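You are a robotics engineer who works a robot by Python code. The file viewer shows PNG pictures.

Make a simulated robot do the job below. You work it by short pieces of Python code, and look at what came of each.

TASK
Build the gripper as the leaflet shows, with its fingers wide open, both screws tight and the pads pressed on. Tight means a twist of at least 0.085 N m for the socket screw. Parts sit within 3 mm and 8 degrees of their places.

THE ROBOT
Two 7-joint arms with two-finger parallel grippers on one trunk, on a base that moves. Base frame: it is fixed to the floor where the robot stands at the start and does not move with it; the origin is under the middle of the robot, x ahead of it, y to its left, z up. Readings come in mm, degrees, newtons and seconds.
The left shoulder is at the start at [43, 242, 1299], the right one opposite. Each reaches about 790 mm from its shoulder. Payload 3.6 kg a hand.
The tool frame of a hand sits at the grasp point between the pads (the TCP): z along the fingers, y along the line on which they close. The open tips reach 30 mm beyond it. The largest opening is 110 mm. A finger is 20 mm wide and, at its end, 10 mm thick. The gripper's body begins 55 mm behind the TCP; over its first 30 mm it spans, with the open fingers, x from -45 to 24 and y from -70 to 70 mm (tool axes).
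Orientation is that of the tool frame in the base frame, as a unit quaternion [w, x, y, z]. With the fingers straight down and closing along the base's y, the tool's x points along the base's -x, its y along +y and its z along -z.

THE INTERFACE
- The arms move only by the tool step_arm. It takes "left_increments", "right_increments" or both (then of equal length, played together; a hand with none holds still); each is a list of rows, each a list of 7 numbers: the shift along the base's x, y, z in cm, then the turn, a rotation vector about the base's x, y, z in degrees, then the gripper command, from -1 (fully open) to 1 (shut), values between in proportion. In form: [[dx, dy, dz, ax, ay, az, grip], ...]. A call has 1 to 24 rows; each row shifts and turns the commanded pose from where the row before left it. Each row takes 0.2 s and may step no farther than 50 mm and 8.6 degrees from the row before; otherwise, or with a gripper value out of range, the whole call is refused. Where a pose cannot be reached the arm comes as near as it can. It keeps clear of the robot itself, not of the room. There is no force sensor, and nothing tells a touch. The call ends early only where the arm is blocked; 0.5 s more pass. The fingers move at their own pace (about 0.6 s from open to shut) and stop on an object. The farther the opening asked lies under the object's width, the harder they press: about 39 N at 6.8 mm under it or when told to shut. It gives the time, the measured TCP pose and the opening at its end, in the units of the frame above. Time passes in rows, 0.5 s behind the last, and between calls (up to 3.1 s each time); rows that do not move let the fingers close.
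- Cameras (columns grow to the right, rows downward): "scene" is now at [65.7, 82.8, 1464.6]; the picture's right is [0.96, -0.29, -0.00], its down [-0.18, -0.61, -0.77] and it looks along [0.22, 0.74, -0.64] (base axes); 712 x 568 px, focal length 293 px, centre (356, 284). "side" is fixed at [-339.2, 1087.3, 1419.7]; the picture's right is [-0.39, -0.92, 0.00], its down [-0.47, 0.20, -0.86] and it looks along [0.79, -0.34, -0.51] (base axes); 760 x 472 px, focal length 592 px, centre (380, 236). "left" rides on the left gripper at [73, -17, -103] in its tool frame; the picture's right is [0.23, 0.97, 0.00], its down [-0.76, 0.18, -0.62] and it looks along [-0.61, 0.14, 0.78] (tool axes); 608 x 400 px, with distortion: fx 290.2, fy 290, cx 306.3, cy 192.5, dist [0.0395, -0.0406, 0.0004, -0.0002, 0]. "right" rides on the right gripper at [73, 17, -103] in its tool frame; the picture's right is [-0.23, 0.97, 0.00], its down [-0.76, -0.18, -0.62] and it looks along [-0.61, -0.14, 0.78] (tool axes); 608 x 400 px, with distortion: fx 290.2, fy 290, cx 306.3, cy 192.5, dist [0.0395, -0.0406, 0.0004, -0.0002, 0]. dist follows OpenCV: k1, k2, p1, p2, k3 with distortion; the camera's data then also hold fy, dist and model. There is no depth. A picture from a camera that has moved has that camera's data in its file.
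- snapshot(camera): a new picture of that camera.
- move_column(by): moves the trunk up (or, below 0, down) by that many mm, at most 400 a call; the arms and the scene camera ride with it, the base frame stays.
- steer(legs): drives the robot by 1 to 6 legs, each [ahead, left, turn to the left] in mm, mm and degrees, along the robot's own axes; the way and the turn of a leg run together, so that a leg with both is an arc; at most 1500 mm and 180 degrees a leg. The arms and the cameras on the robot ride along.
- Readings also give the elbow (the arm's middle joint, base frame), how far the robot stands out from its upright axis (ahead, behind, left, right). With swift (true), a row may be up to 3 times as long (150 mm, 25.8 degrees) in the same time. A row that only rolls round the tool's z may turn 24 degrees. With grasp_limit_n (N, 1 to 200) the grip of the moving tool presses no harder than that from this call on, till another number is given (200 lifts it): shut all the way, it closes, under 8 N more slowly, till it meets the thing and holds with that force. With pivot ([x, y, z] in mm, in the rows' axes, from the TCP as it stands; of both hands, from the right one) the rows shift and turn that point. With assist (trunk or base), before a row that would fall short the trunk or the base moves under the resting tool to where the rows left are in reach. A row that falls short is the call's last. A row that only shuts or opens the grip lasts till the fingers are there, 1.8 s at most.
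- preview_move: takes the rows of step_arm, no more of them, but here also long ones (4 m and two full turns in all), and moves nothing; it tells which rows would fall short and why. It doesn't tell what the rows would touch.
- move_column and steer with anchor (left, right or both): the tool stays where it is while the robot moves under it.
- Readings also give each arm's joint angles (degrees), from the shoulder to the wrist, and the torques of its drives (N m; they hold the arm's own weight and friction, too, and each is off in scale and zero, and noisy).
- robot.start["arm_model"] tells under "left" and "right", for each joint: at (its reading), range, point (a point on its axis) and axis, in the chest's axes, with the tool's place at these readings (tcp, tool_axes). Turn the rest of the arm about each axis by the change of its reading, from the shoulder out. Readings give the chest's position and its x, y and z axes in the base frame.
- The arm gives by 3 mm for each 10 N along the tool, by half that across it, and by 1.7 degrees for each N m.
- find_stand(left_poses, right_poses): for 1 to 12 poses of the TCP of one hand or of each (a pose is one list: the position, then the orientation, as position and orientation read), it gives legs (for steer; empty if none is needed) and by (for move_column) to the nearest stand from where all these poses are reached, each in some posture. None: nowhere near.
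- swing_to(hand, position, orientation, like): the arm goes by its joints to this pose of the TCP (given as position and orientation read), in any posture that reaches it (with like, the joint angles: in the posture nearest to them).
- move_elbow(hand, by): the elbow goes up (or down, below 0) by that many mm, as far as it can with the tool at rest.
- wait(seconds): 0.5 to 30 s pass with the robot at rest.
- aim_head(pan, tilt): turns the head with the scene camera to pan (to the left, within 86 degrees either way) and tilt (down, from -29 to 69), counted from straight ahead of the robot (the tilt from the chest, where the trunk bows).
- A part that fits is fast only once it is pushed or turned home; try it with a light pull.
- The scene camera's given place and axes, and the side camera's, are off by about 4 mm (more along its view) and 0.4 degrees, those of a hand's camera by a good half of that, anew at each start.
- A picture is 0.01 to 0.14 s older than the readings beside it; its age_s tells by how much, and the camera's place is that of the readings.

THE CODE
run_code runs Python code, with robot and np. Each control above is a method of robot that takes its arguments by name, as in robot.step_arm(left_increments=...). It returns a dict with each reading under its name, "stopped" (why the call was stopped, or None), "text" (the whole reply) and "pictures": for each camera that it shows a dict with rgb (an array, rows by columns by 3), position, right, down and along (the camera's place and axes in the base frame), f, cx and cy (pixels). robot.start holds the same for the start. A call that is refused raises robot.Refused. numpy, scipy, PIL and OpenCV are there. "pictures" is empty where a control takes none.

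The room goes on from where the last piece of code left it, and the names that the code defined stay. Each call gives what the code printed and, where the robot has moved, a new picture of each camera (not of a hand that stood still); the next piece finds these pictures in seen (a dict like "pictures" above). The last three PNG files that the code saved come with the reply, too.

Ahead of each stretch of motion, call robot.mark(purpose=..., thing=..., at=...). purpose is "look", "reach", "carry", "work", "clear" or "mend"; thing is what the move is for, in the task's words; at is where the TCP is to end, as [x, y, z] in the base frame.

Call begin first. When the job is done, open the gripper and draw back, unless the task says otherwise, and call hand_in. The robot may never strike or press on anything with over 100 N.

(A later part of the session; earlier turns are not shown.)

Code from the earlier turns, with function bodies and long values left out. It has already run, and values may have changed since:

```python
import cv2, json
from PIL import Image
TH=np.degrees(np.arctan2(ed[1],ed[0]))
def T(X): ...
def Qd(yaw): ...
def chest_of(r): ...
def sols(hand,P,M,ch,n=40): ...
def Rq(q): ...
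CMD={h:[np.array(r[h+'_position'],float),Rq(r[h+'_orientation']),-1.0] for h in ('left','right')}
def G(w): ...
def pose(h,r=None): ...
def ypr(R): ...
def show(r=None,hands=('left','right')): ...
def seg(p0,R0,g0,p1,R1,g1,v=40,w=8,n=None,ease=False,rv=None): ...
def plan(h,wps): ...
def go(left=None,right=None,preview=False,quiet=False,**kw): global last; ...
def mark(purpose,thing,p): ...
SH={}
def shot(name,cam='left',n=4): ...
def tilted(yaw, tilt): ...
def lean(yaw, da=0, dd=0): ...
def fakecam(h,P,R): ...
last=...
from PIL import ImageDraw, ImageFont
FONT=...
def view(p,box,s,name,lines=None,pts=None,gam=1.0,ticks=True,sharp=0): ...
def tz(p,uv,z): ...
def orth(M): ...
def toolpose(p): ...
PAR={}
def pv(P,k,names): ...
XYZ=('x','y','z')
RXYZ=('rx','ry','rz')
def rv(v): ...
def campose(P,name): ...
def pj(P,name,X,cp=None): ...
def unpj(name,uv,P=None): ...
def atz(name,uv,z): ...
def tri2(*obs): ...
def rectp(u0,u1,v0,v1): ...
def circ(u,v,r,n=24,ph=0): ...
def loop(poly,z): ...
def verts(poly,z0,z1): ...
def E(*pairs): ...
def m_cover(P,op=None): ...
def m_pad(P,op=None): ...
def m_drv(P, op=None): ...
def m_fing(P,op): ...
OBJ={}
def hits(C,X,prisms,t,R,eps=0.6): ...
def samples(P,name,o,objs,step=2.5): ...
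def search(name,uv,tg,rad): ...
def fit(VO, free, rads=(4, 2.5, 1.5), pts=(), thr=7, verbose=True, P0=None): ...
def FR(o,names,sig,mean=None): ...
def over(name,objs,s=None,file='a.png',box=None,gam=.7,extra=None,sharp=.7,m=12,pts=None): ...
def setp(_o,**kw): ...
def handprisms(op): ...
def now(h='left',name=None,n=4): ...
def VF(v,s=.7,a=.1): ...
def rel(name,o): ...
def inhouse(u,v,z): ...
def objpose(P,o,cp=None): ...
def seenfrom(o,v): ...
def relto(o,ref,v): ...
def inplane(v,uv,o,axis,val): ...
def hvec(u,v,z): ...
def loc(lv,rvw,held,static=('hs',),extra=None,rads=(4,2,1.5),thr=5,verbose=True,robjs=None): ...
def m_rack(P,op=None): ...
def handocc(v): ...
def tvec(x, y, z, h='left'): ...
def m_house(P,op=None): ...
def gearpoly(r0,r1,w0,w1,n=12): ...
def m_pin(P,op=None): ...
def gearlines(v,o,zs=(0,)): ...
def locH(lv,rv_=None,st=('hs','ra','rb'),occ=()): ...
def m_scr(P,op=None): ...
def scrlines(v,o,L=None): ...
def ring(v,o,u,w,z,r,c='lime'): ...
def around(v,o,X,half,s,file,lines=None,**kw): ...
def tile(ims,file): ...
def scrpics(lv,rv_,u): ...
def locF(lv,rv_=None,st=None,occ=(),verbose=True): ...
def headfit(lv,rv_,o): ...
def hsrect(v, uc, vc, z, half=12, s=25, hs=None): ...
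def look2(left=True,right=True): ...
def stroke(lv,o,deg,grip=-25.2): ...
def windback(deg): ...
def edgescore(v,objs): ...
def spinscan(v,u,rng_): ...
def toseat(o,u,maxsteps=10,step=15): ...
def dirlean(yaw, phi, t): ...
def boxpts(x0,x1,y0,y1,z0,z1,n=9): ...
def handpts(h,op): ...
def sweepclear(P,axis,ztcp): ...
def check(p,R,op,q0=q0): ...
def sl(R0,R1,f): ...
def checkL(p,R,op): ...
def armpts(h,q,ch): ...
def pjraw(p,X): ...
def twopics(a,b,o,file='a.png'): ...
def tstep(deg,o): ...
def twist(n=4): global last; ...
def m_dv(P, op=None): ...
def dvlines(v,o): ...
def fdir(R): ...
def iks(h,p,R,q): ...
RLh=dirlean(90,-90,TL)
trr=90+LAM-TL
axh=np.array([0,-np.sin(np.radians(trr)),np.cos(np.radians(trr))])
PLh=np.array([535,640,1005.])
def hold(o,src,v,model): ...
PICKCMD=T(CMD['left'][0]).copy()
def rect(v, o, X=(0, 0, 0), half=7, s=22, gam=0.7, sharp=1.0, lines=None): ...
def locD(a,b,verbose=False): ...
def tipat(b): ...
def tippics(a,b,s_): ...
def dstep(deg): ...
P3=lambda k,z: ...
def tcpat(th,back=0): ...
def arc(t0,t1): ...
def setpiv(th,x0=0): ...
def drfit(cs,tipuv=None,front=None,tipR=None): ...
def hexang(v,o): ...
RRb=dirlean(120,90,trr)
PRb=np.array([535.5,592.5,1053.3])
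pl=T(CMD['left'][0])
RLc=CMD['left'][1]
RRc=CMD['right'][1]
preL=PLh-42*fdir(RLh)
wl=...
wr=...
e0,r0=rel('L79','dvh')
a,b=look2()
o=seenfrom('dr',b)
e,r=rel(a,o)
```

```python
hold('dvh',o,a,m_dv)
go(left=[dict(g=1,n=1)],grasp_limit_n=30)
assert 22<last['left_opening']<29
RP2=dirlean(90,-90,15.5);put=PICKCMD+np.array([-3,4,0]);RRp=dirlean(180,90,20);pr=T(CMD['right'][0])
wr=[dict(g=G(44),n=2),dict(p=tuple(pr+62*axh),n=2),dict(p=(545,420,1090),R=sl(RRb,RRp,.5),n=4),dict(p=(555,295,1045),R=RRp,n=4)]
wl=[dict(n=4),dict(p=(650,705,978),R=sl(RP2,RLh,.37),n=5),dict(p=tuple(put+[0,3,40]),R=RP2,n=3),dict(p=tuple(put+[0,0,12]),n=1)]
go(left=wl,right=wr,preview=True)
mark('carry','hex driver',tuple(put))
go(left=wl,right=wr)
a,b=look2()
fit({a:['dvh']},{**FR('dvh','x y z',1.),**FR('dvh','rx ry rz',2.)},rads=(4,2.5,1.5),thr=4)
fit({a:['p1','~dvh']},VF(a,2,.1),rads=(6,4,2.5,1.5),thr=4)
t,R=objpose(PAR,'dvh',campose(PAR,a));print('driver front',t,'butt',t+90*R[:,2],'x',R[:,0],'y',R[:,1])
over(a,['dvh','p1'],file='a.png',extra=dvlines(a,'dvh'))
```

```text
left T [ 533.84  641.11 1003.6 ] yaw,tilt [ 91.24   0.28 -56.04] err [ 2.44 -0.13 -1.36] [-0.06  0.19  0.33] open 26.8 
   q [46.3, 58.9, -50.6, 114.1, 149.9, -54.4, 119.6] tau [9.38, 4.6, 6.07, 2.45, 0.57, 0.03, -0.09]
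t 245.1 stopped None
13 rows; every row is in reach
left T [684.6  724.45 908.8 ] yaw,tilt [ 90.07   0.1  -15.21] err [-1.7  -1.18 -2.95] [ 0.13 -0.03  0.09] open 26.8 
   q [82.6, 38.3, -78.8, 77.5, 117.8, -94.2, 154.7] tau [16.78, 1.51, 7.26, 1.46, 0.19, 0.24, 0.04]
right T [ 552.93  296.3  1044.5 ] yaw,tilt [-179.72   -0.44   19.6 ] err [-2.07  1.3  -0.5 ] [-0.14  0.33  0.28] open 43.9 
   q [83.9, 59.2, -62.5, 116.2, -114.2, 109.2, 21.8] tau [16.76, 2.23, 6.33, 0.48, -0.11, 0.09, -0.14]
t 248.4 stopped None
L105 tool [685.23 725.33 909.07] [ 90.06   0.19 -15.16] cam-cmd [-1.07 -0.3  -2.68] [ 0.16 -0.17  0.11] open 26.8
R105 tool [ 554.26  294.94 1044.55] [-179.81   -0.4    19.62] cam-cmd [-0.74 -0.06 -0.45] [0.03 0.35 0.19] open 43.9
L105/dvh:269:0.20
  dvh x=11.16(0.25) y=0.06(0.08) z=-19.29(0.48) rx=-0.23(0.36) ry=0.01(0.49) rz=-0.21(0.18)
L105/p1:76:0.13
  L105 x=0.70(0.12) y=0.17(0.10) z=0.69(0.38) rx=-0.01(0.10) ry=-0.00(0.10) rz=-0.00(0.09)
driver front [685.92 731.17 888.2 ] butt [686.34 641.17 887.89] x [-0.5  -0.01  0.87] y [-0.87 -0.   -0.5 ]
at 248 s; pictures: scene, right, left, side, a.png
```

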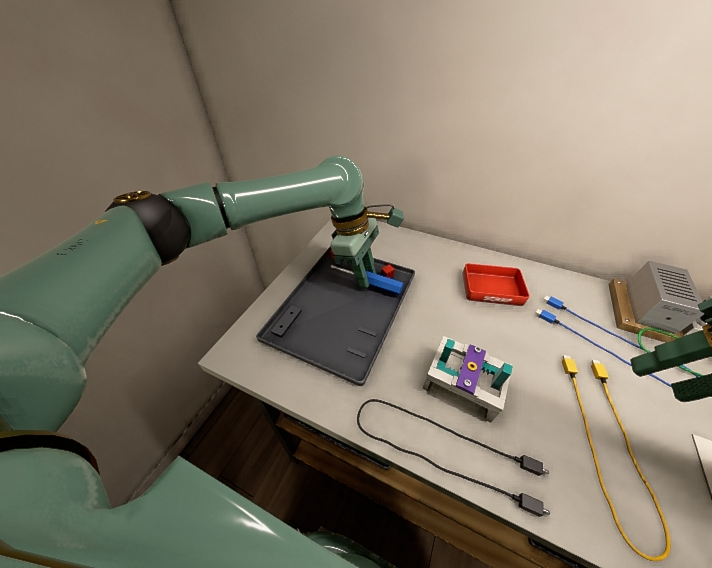

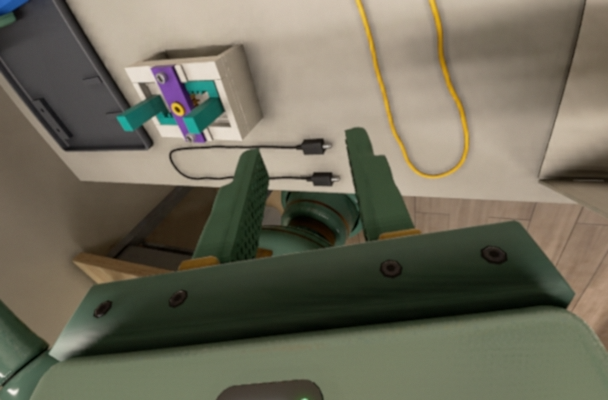

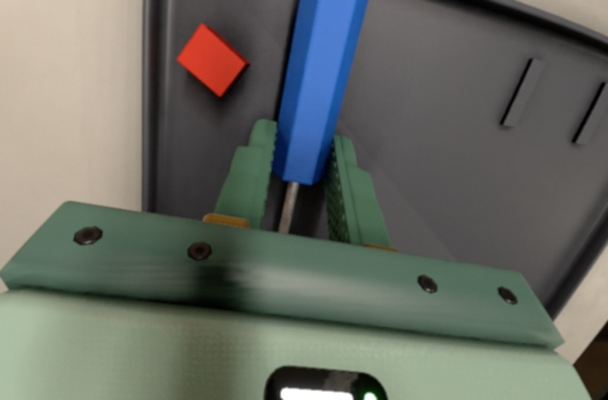

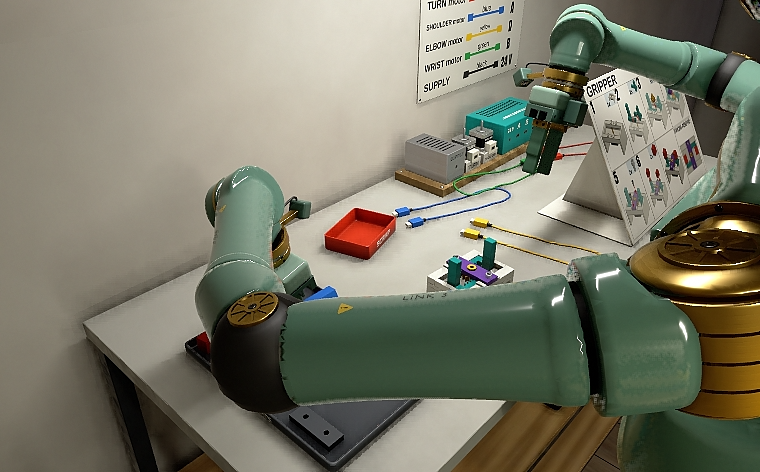

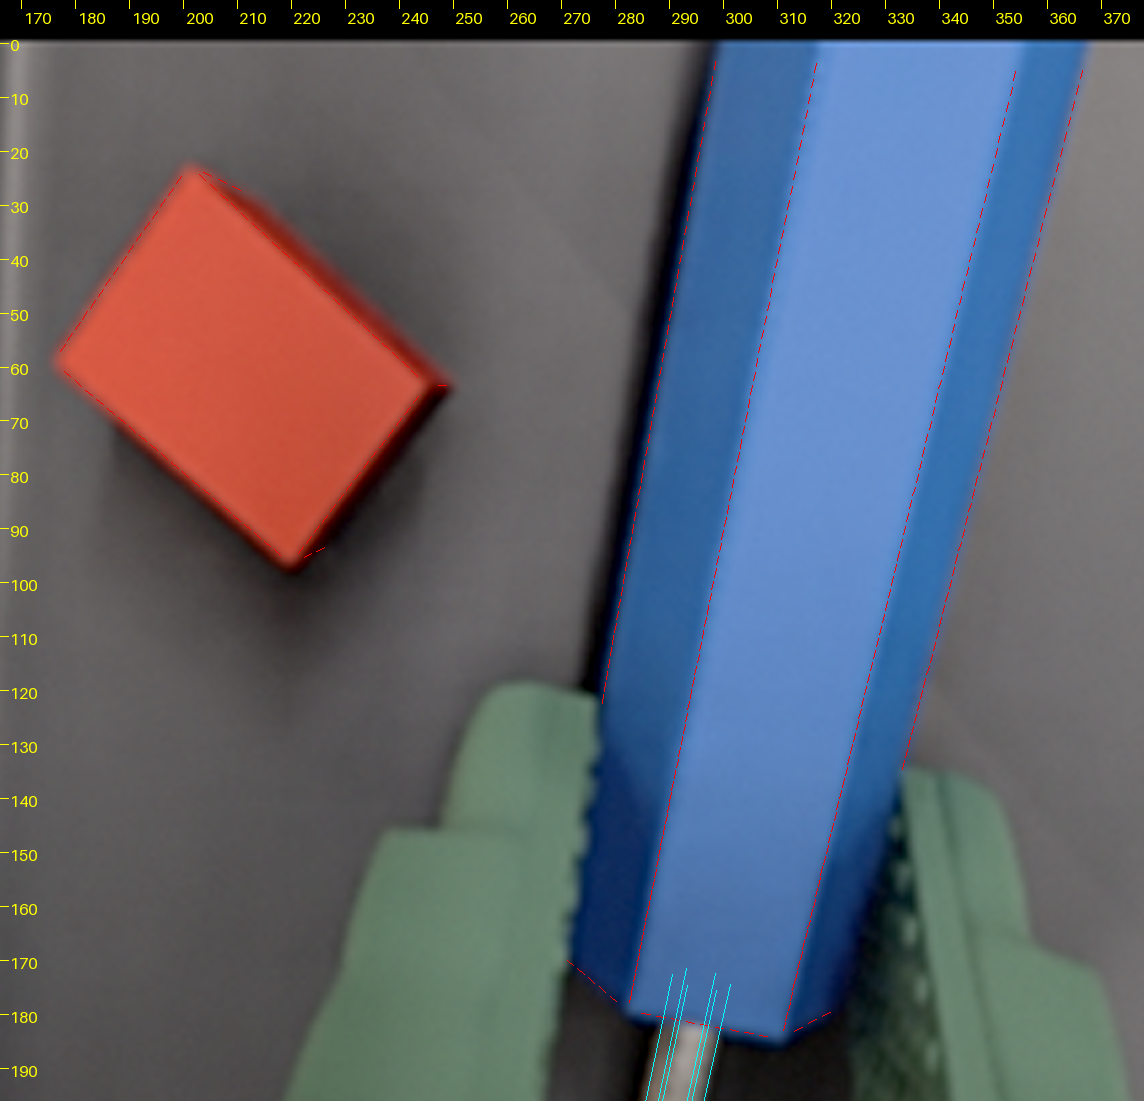

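```python
go(left=[dict(dp=(0.5,0,-13.6),n=2)])
a,_=look2(True,False)
fit({a:['p1','~dvh']},VF(a,2,.1),rads=(6,4,2.5,1.5),thr=4)
t,R=objpose(PAR,'dvh',campose(PAR,a));print('driver front',t,'butt',t+90*R[:,2])
def topview(v,c,z,half=45,s=7,gam=.55):
    cp=campose(PAR,v);n=int(2*half*s);g=(np.arange(n)+.5)/s-half
    U,V=np.meshgrid(-g,-g,indexing='ij');P=np.c_[U.ravel()+c[0],V.ravel()+c[1],np.full(U.size,z)]
    uv=pj(PAR,v,P,cp).astype('f4').reshape(n,n,2);im=cv2.remap(SH[v]['rgb'].astype('f4'),uv[...,0],uv[...,1],cv2.INTER_CUBIC)
    I=Image.fromarray((255*(np.clip(im,0,255)/255)**gam).astype(np.uint8));D=ImageDraw.Draw(I)
    for x in range(int(c[0]-half)//10*10+10,int(c[0]+half),10): y=(c[0]+half-x)*s;D.line([(0,y),(10,y)],fill='yellow');D.text((12,y-7),str(x),fill='yellow',font=FONT)
    for x in range(int(c[1]-half)//10*10+10,int(c[1]+half),10): y=(c[1]+half-x)*s;D.line([(y,0),(y,10)],fill='yellow');D.text((y-10,12),str(x),fill='yellow',font=FONT)
    return I
for v in SH:
    if v[0] in 'LR':
        c=pj(PAR,v,np.array([743.6,825,875.]))[0];cp=campose(PAR,v)
        if 20<c[0]<590 and 20<c[1]<230 and (np.array([743.6,825,875.])-cp[0])@cp[1][2]>0: print(v,c.round(),np.linalg.norm(cp[0]-[743.6,825,875]).round(),end='; ')
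tile([topview(a,(735,690),875),topview('R103',(745,825),875),topview('L3',(745,825),875)],'a.png')
```

```text
left T [686.72 726.24 896.9 ] yaw,tilt [ 90.06   0.16 -15.31] err [-0.08  0.6  -1.25] [ 0.06 -0.13  0.1 ] open 26.8 
   q [81.4, 37.8, -78.7, 76.3, 116.8, -92.9, 153.2] tau [15.75, 1.05, 6.12, 0.25, -0.11, 0.1, 0.09]
t 249.1 stopped None
L106 tool [686.99 724.99 896.95] [ 90.25   0.11 -15.36] cam-cmd [ 0.19 -0.64 -1.19] [-0.05 -0.04  0.26] open 26.8
L106/p1:82:0.11
  L106 x=-0.19(0.10) y=0.27(0.09) z=2.01(0.32) rx=-0.01(0.10) ry=-0.01(0.10) rz=-0.02(0.09)
driver front [686.74 730.84 877.39] butt [687.38 640.84 877.4 ]
R3 [569. 180.] 706.0; R6 [570. 179.] 706.0; R7 [569. 179.] 707.0; R8 [569. 179.] 707.0; R9 [570. 179.] 707.0; R10 [570. 179.] 707.0; R11 [570. 179.] 707.0; R12 [570. 180.] 707.0; R15 [570. 180.] 706.0; R16 [570. 180.] 706.0; R17 [570. 180.] 707.0; R18 [570. 180.] 706.0; L19 [213.  39.] 175.0; L20 [198.  62.] 144.0; R21 [570. 180.] 707.0; R22 [570. 180.] 707.0; R23 [570. 180.] 707.0; R24 [570. 180.] 707.0; R25 [570. 180.] 706.0; R28 [570. 180.] 706.0; R29 [570. 180.] 706.0; R31 [570. 180.] 706.0; R35 [571. 179.] 706.0; R39 [570. 179.] 706.0; R40 [570. 179.] 706.0; R41 [570. 180.] 706.0; R42 [570. 179.] 706.0; R43 [571. 179.] 707.0; R44 [571. 180.] 707.0; R45 [571. 179.] 707.0; R46 [570. 180.] 707.0; R47 [571. 179.] 707.0; R48 [571. 179.] 707.0; R49 [571. 179.] 707.0; R50 [571. 179.] 707.0; R51 [571. 179.] 706.0; R52 [571. 179.] 707.0; R56 [571. 179.] 707.0; R57 [570. 179.] 707.0; R58 [571. 179.] 707.0; R59 [570. 179.] 707.0; R60 [571. 179.] 707.0; R61 [571. 180.] 707.0; R62 [571. 179.] 707.0; R63 [570. 179.] 707.0; R64 [571. 179.] 707.0; R65 [571. 179.] 707.0; R82 [255. 160.] 498.0; R83 [338. 214.] 493.0; R86 [ 48. 213.] 544.0; R88 [163. 106.] 486.0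; R90 [168. 110.] 484.0; R91 [278. 175.] 488.0; R92 [45. 59.] 503.0; R93 [48. 61.] 501.0; R94 [40. 59.] 500.0; R103 [120.  98.] 461.0; R104 [120.  98.] 461.0;
at 249 s; pictures: scene, left, side, a.png
```

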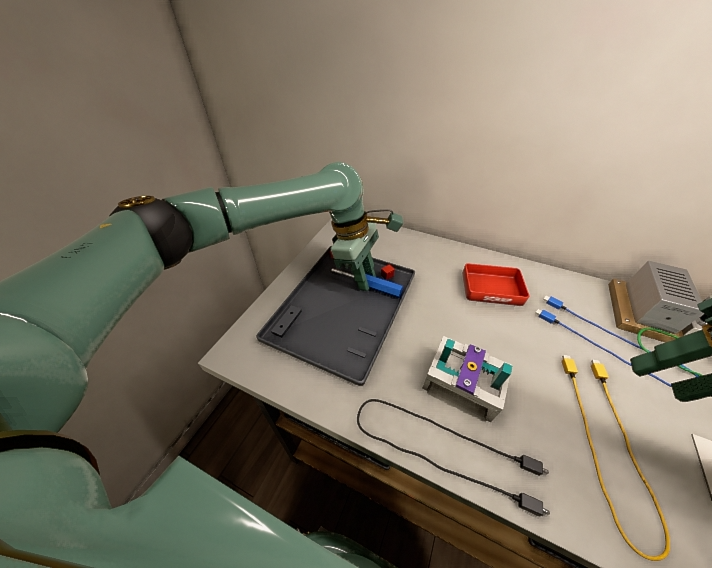

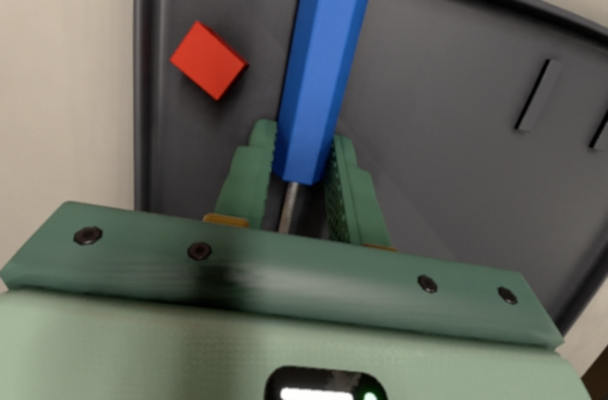

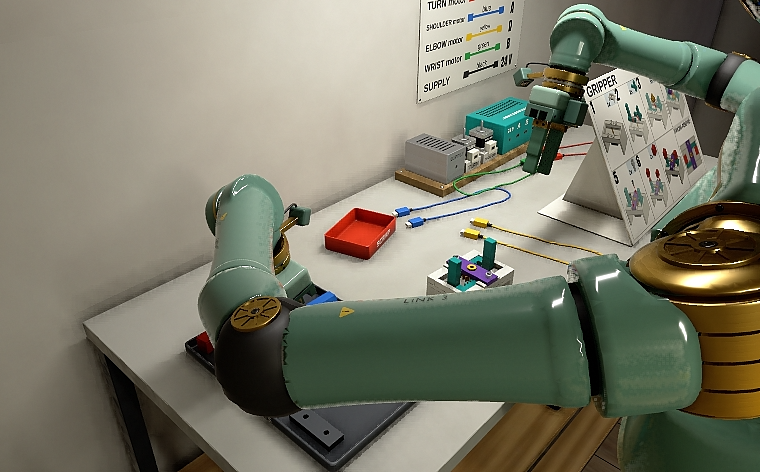

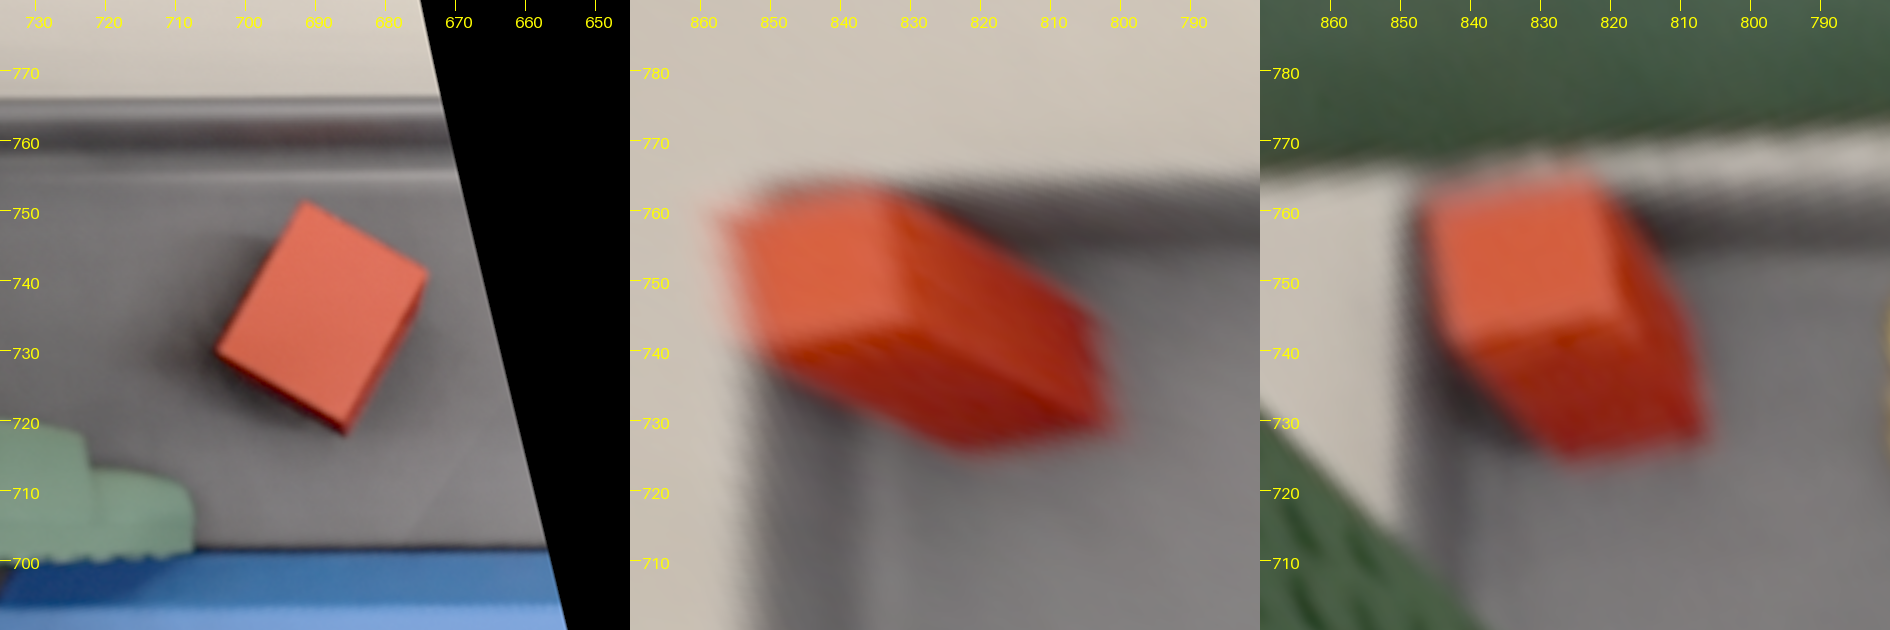

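```python
print({k:round(v,2) for k,v in PAR.items() if k.split('.')[0] in('rack','ra','rb')})
R0_=CMD['left'][1];R1_=Qd(TH-29.75);pl=T(CMD['left'][0]);P1=np.array([733.2,688.4,884.9])
mark('clear','hex driver',tuple(pl+[0,0,45]))
wl=[dict(g=G(38),n=2),dict(p=tuple(pl+[0,6,26]),n=1),dict(p=(695,728,958),R=sl(R0_,R1_,.2),n=3),dict(p=(722,702,962),R=sl(R0_,R1_,.68),g=G(33),n=7),dict(p=tuple(P1+[0,0,46]),R=R1_,g=G(30),n=5)]
go(left=wl,preview=True)
go(left=wl[:2],quiet=True)
mark('reach','first pad',tuple(P1+[0,0,15]))
go(left=wl[2:])
a,_=look2(True,False)
setp('dv',x=686.8,y=730.8)
fit({a:['p1']},VF(a,2,.1),rads=(6,4,2.5,1.5),thr=4)
print(rel(a,'p1'))
over(a,['p1','dv'],file='a.png',box=(200,40,420,230))
```

```text
{'rack.pu': np.float64(7.57), 'rack.pw': np.float64(5.7), 'rack.H': np.float64(50.95), 'rack.ub': np.float64(24.69), 'rack.ur': 14.0, 'rack.L': np.float64(54.06), 'rack.hb': np.float64(8.63), 'ra.x': np.float64(-0.0), 'ra.y': np.float64(-41.79), 'ra.z': np.float64(-9.68), 'ra.rx': 0.0, 'ra.ry': 0.0, 'ra.rz': np.float64(0.2), 'rb.x': np.float64(0.31), 'rb.y': np.float64(40.98), 'rb.z': np.float64(-9.63), 'rb.rz': np.float64(178.89), 'rb.rx': np.float64(0.11), 'rb.ry': np.float64(-0.32)}
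18 rows; every row is in reach
left T [733.4  686.73 929.3 ] yaw,tilt [-29.8   -0.05   0.15] err [ 0.2  -1.67 -1.6 ] [ 0.12  0.11 -0.05] open 29.7 
   q [82.9, 18.4, -68.2, 58.0, 107.8, -117.7, 45.0] tau [18.39, 0.59, 5.35, 2.0, 0.01, 0.02, 0.17]
t 253.8 stopped None
L107 tool [733.84 687.79 929.89] [-29.69  -0.11   0.2 ] cam-cmd [ 0.64 -0.61 -1.01] [0.21 0.11 0.06] open 29.7
L107/p1:59:0.36
  L107 x=-0.54(0.59) y=-0.44(0.24) z=-0.80(1.09) rx=-0.00(0.10) ry=0.00(0.10) rz=0.00(0.10)
(array([ -0.44,   0.73, -44.15]), array([-0.12, -0.2 , -0.07]))
at 254 s; pictures: scene, left, side, a.png
```

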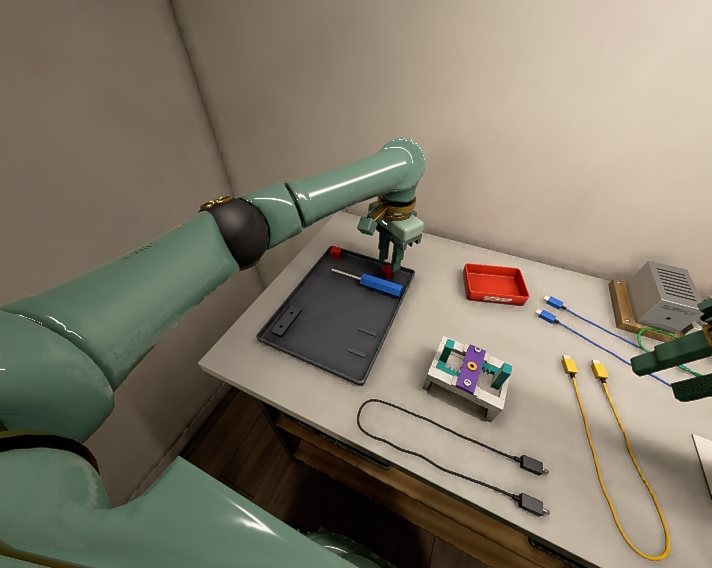

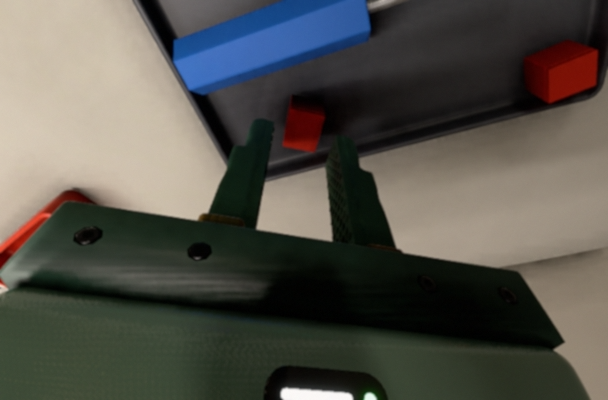

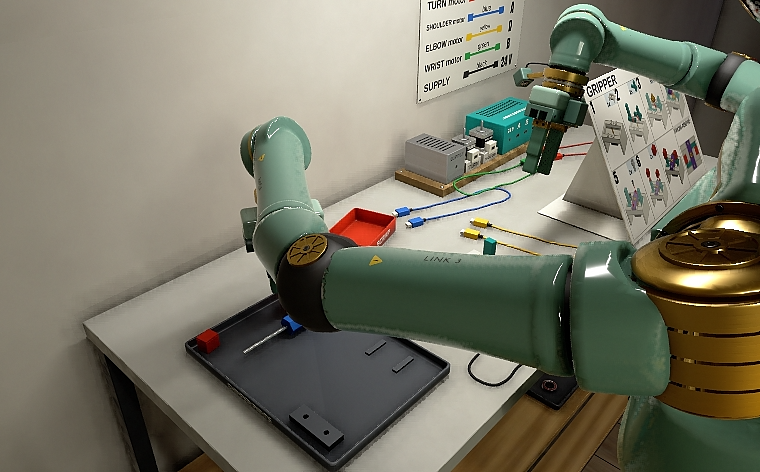

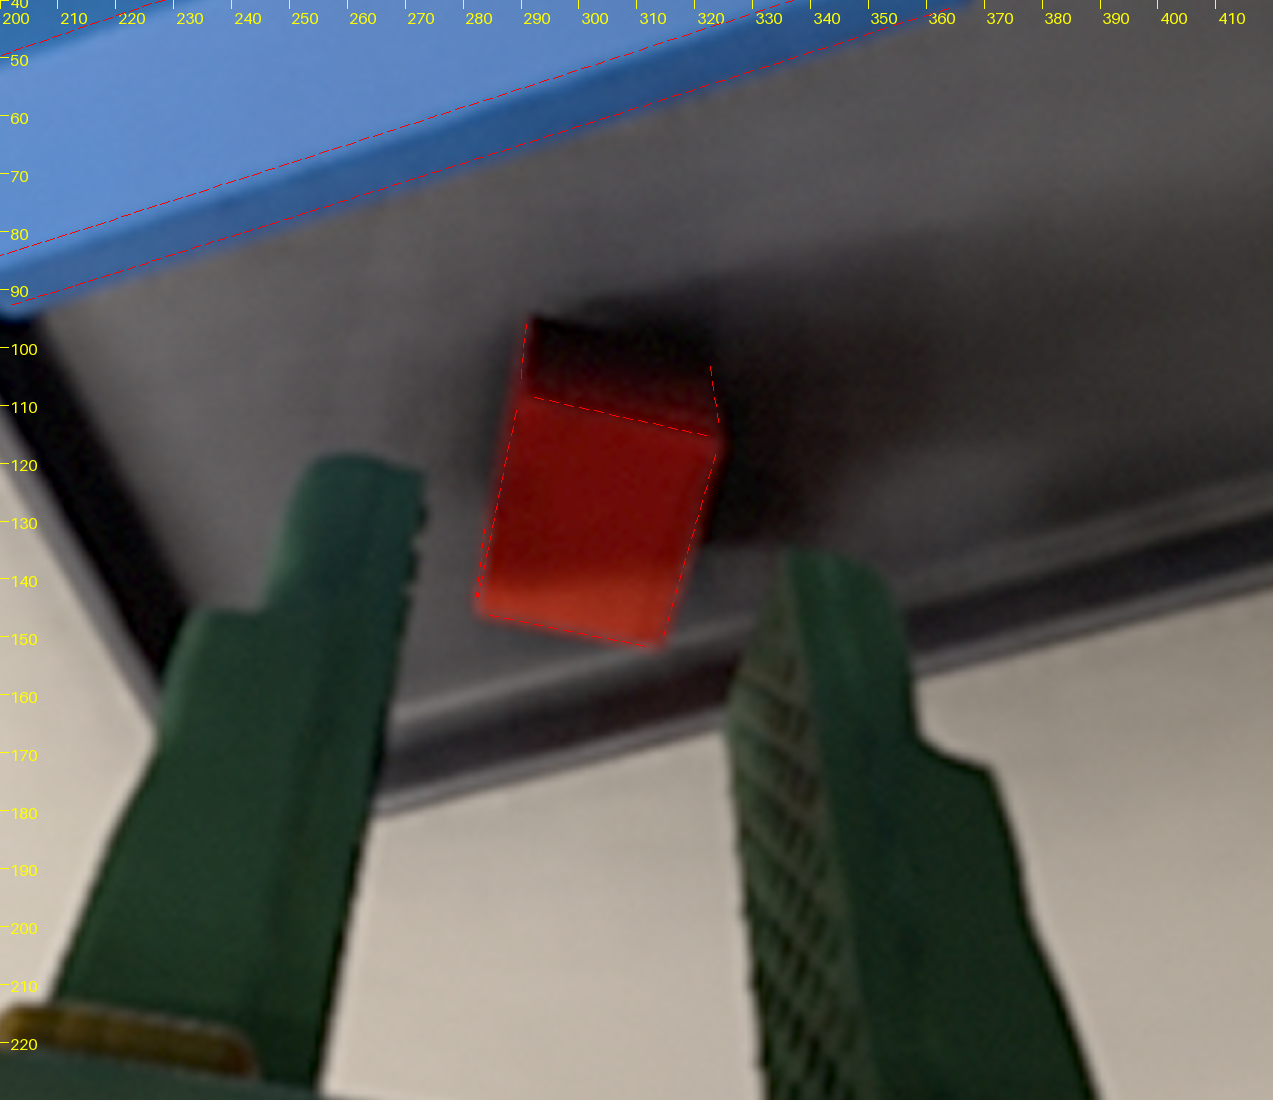

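```python
go(left=[dict(dp=tvec(-.3,.4,-16),n=1),dict(dp=(0,0,-13.6),n=1),dict(g=1,n=1)],grasp_limit_n=200)
a,_=look2(True,False)
fit({a:['p1','dv']},VF(a,2,.1),rads=(5,3,1.5),thr=3)
print(rel(a,'p1'))
over(a,['p1','dv'],file='a.png',box=(220,60,400,220),gam=.55)
```

```text
left T [734.24 689.31 901.  ] yaw,tilt [-29.57   0.1   -0.31] err [ 1.1   0.42 -0.3 ] [-0.24 -0.22  0.18] open 18.1 
   q [80.0, 18.0, -68.0, 56.5, 103.7, -113.3, 41.6] tau [18.46, 0.11, 5.03, 1.68, 0.07, -0.03, 0.05]
t 255.1 stopped None
L108 tool [733.24 688.34 899.6 ] [-29.69   0.01  -0.25] cam-cmd [ 0.1  -0.56 -1.7 ] [-0.25 -0.01  0.06] open 18.1
L108/p1:24:0.70 L108/dv:365:0.22
  L108 x=-0.24(0.05) y=-0.73(0.08) z=0.06(0.18) rx=0.08(0.10) ry=0.03(0.08) rz=-0.33(0.04)
(array([ -0.22,   0.79, -14.73]), array([0.16, 0.06, 0.26]))
at 255 s; pictures: scene, left, side, a.png
```

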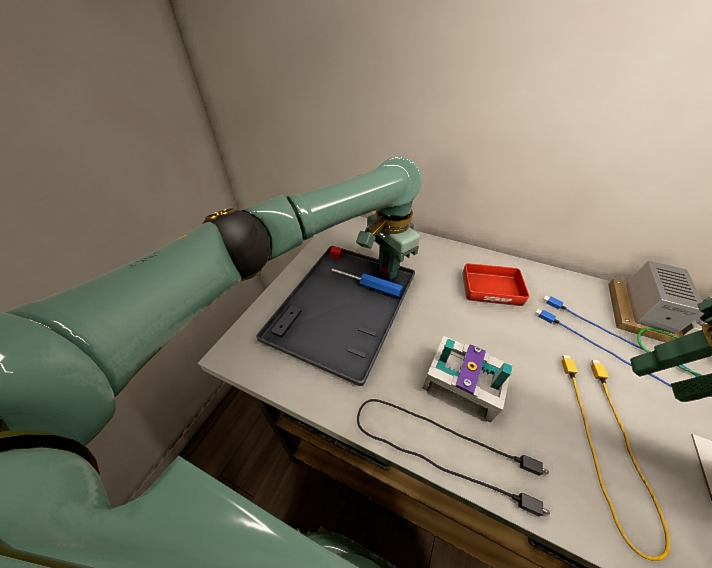

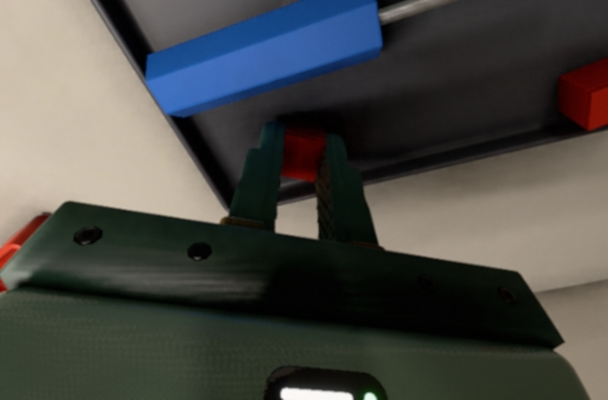

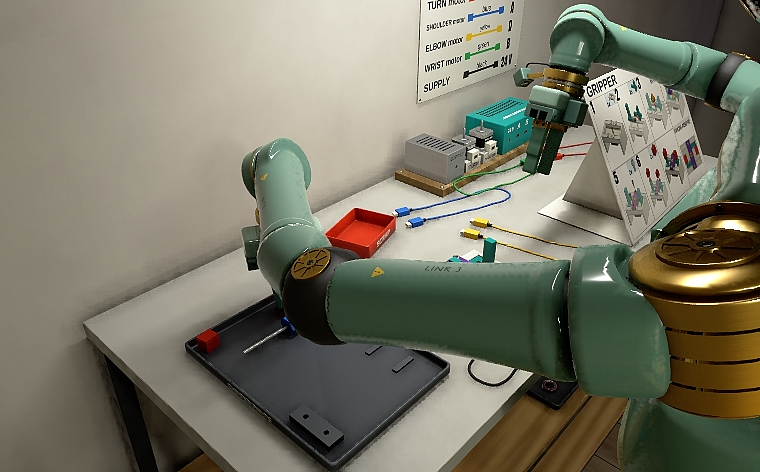

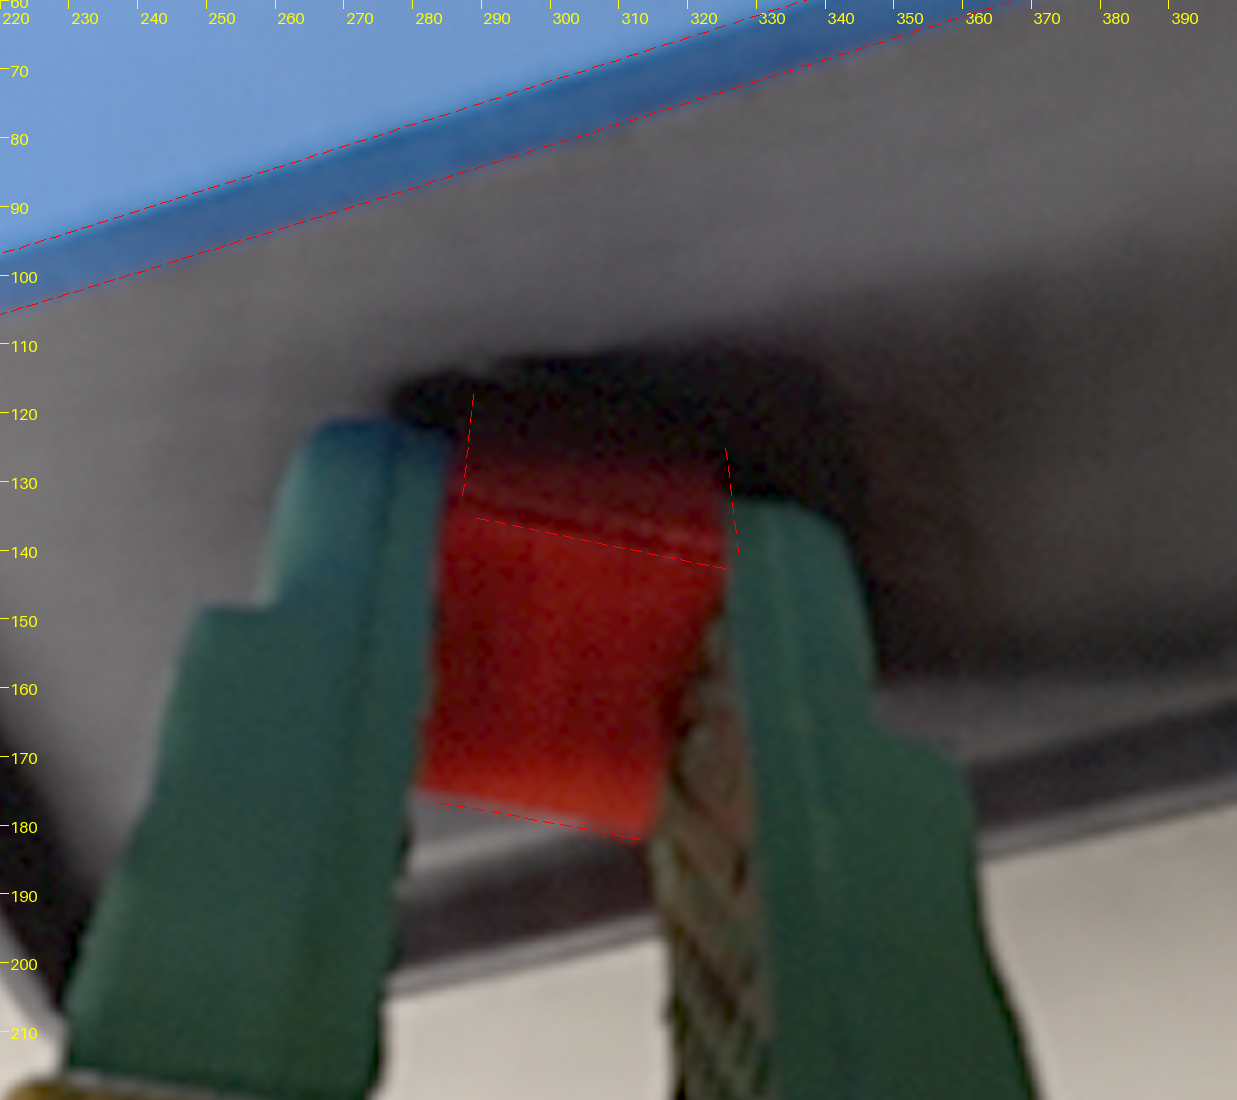

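```python
OBJ['ph']=(m_pad,'left',None);setp('ph',x=-.5,y=0,z=-15.5,rx=0,ry=0,rz=0);PAR['pad.H']=21.5+3-3
hy=PAR['hs.rz'];tg=inhouse(.5,-41.8,41.3+21.5+15.5+11);print(tg)
wl=[dict(dp=(0,0,30),n=1),dict(p=(700,640,985),yaw=-22,n=2),dict(p=(600,510,1018),yaw=hy-5,n=5),dict(p=(tg[0]+6,tg[1]+8,tg[2]+14),yaw=hy,n=3),dict(p=tuple(tg),n=2)]
go(left=wl,preview=True)
mark('carry','first pad',tuple(inhouse(0,-41.8,59)))
go(left=wl)
a,b=look2()
locF(a,b,occ=['ph'])
fit({a:['ph']},{'ph.x':1,'ph.z':.7,'ph.y':.2},rads=(3,2,1.5),thr=3)
print('pad rel rack',relto('ph','ra',a))
def padlines(v,o):
    cp=campose(PAR,v);t,R=objpose(PAR,o,cp);U,V=pv(PAR,'pad',('U','V'));g=np.array([[-U,-V],[U,-V],[U,V],[-U,V],[-U,-V]]);H=PAR['pad.H']
    return [(pj(PAR,v,np.c_[g,np.full(5,z)]@R.T+t,cp),c) for z,c in((0,'yellow'),(-H,'cyan'))]
def postlines(v,r):
    cp=campose(PAR,v);t,R=objpose(PAR,r,cp);U,V,H=pv(PAR,'rack',('pu','pw','H'));g=np.array([[-U,-V],[U,-V],[U,V],[-U,V],[-U,-V]])
    return [(pj(PAR,v,np.c_[g,np.full(5,H)]@R.T+t,cp),'lime')]+[(pj(PAR,v,np.array([[x[0],x[1],0],[x[0],x[1],H]])@R.T+t,cp),'lime') for x in g[:4]]
def padpics(a,b,r,p='ph'):
    o=seenfrom(p,a) if OBJ[p][1]=='left' else p
    tile([around(a,r,(0,0,51),60,6,None,padlines(a,p)+postlines(a,r),gam=.6,sharp=.7),around(b,r,(0,0,51),40,9,None,padlines(b,o)+postlines(b,r),gam=.6,sharp=.7)],'a.png')
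padpics(a,b,'ra')
```

```text
[ 542.9   441.14 1000.83]
13 rows; every row is in reach
left T [ 543.81  441.09 1000.  ] yaw,tilt [-4.27 -0.14 -0.08] err [ 0.91 -0.06 -0.83] [-0.13  0.09 -0.18] open 18.2 
   q [97.6, -0.5, -85.8, 87.1, 126.9, -115.4, 121.1] tau [14.74, 0.16, 7.28, -0.53, -0.05, 0.08, 0.06]
t 258.2 stopped None
L109 tool [ 543.89  441.04 1000.24] [-4.24 -0.12 -0.01] cam-cmd [ 0.99 -0.11 -0.59] [-0.01  0.12 -0.15] open 18.2
R109 tool [ 554.15  294.87 1044.64] [-179.88   -0.37   19.61] cam-cmd [-0.85 -0.13 -0.36] [0.02 0.35 0.12] open 43.9
L109/hs:193:0.24 L109/ra:35:1.17 L109/rb:47:2.13 L109/cg:112:0.72 R109/hs:147:0.21 R109/ra:44:0.74 R109/rb:53:0.87 R109/cg:64:0.55
  hs x=545.76(0.65) y=482.88(0.65) rz=-4.04(0.08)
  L109 x=0.51(0.65) y=-0.16(0.65) z=-0.58(0.23) rx=-0.00(0.08) ry=-0.05(0.07) rz=-0.00(0.07)
  R109 x=-0.52(0.65) y=0.16(0.65) z=0.23(0.43) rx=-0.04(0.07) ry=-0.02(0.07) rz=0.01(0.07)
L109/ph:36:0.32
  ph x=-0.25(0.40) z=-15.49(0.55) y=-0.06(0.13)
pad rel rack (array([ 1.33, -0.28, 82.31]), array([-0.01,  0.08, -0.4 ]))
at 258 s; pictures: scene, left, side, a.png
```

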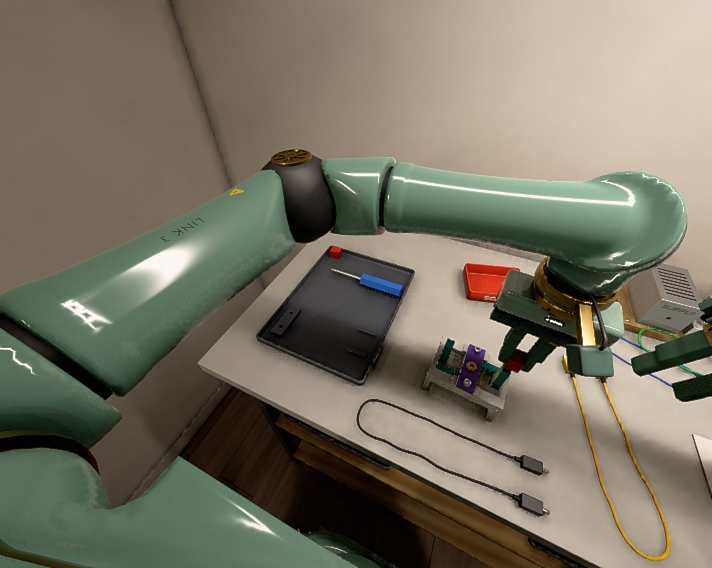

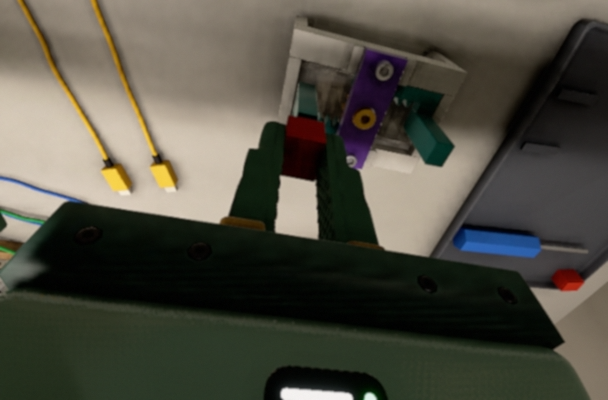

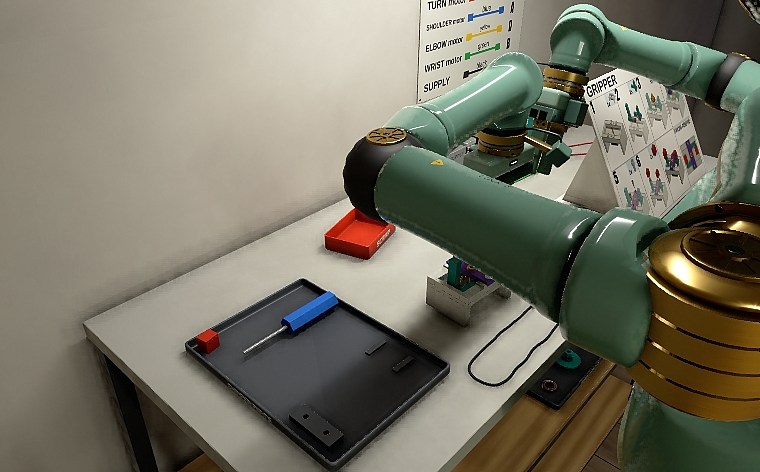

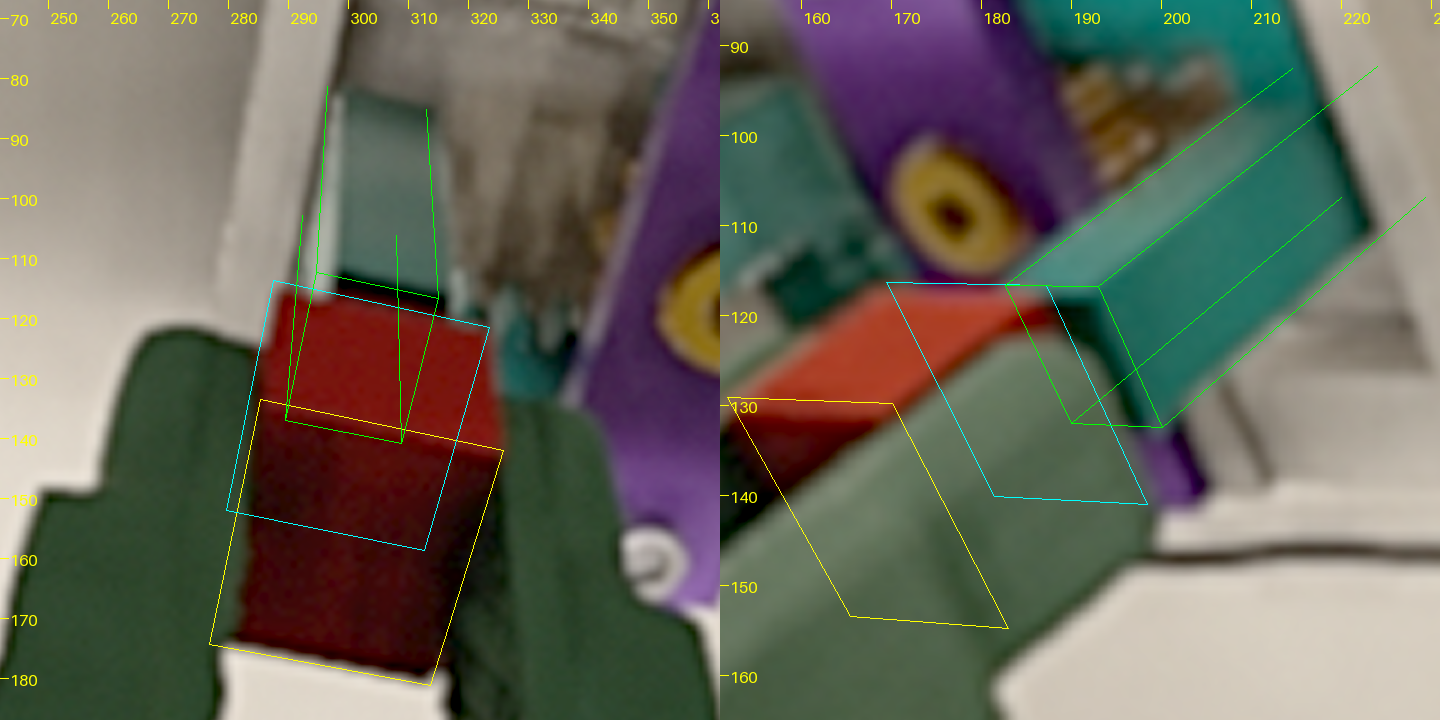

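```python
def m_padf(P,op=None):
    U,V,H=pv(P,'pad',('U','V','H'));o=rectp(-U,U,-V,V)
    return np.concatenate([loop(o,0),loop(o,-H),verts(o,-H,0)]),[(o,-H,0)]
OBJ['ph']=(m_padf,'left',None);o=seenfrom('ph',a);PAR['ra.y']=-40.4;PAR['rb.y']=40.
vo={a:['hs','cg','ra','rb','ph'],b:['hs','cg','ra','rb',o,handocc(a)],'R105':['hs','cg','ra','rb']}
fr={'hs.x':2,'hs.y':2,'hs.rz':2,**VF(a,.9,.08),**VF(b,.9,.08),**VF('R105',1.5,.1),'ra.x':1,'ra.y':2,'rb.x':1,'rb.y':2,'ra.rx':1,'ra.ry':1,'rb.rx':1,'rb.ry':1,'ph.x':1,'ph.z':.7,'pad.H':1.5}
fit(vo,fr,rads=(4,2.5,1.5),thr=3)
print('pad rel rack',relto('ph','ra',a))
padpics(a,b,'ra')
over('R105',['hs','cg','ra','rb'],file='b.png')
```

```text
L109/hs:199:0.26 L109/cg:117:0.84 L109/ra:48:0.72 L109/rb:62:0.34 L109/ph:52:0.27 R109/hs:147:0.21 R109/cg:67:0.68 R109/ra:47:0.33 R109/rb:54:0.68 R109/ph_L109:24:0.22 R105/hs:170:0.16 R105/cg:102:0.30 R105/ra:53:0.36 R105/rb:53:0.44
  hs x=545.84(0.58) y=482.72(0.58) rz=-4.08(0.07)
  L109 x=0.54(0.58) y=-0.29(0.58) z=-0.23(0.21) rx=-0.04(0.07) ry=-0.02(0.07) rz=-0.02(0.06)
  R109 x=-0.48(0.59) y=0.12(0.60) z=0.07(0.41) rx=-0.03(0.07) ry=-0.02(0.07) rz=0.01(0.07)
  R105 x=-0.23(0.63) y=0.56(0.62) z=0.15(0.42) rx=-0.06(0.07) ry=-0.01(0.08) rz=0.03(0.07)
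  ra x=-0.25(0.22) y=-40.40(0.14) rx=-0.10(0.24) ry=-0.22(0.35)
  rb x=-0.14(0.22) y=42.42(0.31) rx=0.12(0.42) ry=-0.29(0.34)
  ph x=-0.26(0.13) z=-15.44(0.22)
  pad H=20.93(0.30)
pad rel rack (array([ 1.85, -1.79, 82.71]), array([ 0.05,  0.32, -0.38]))
at 258 s; pictures: a.png, b.png
```

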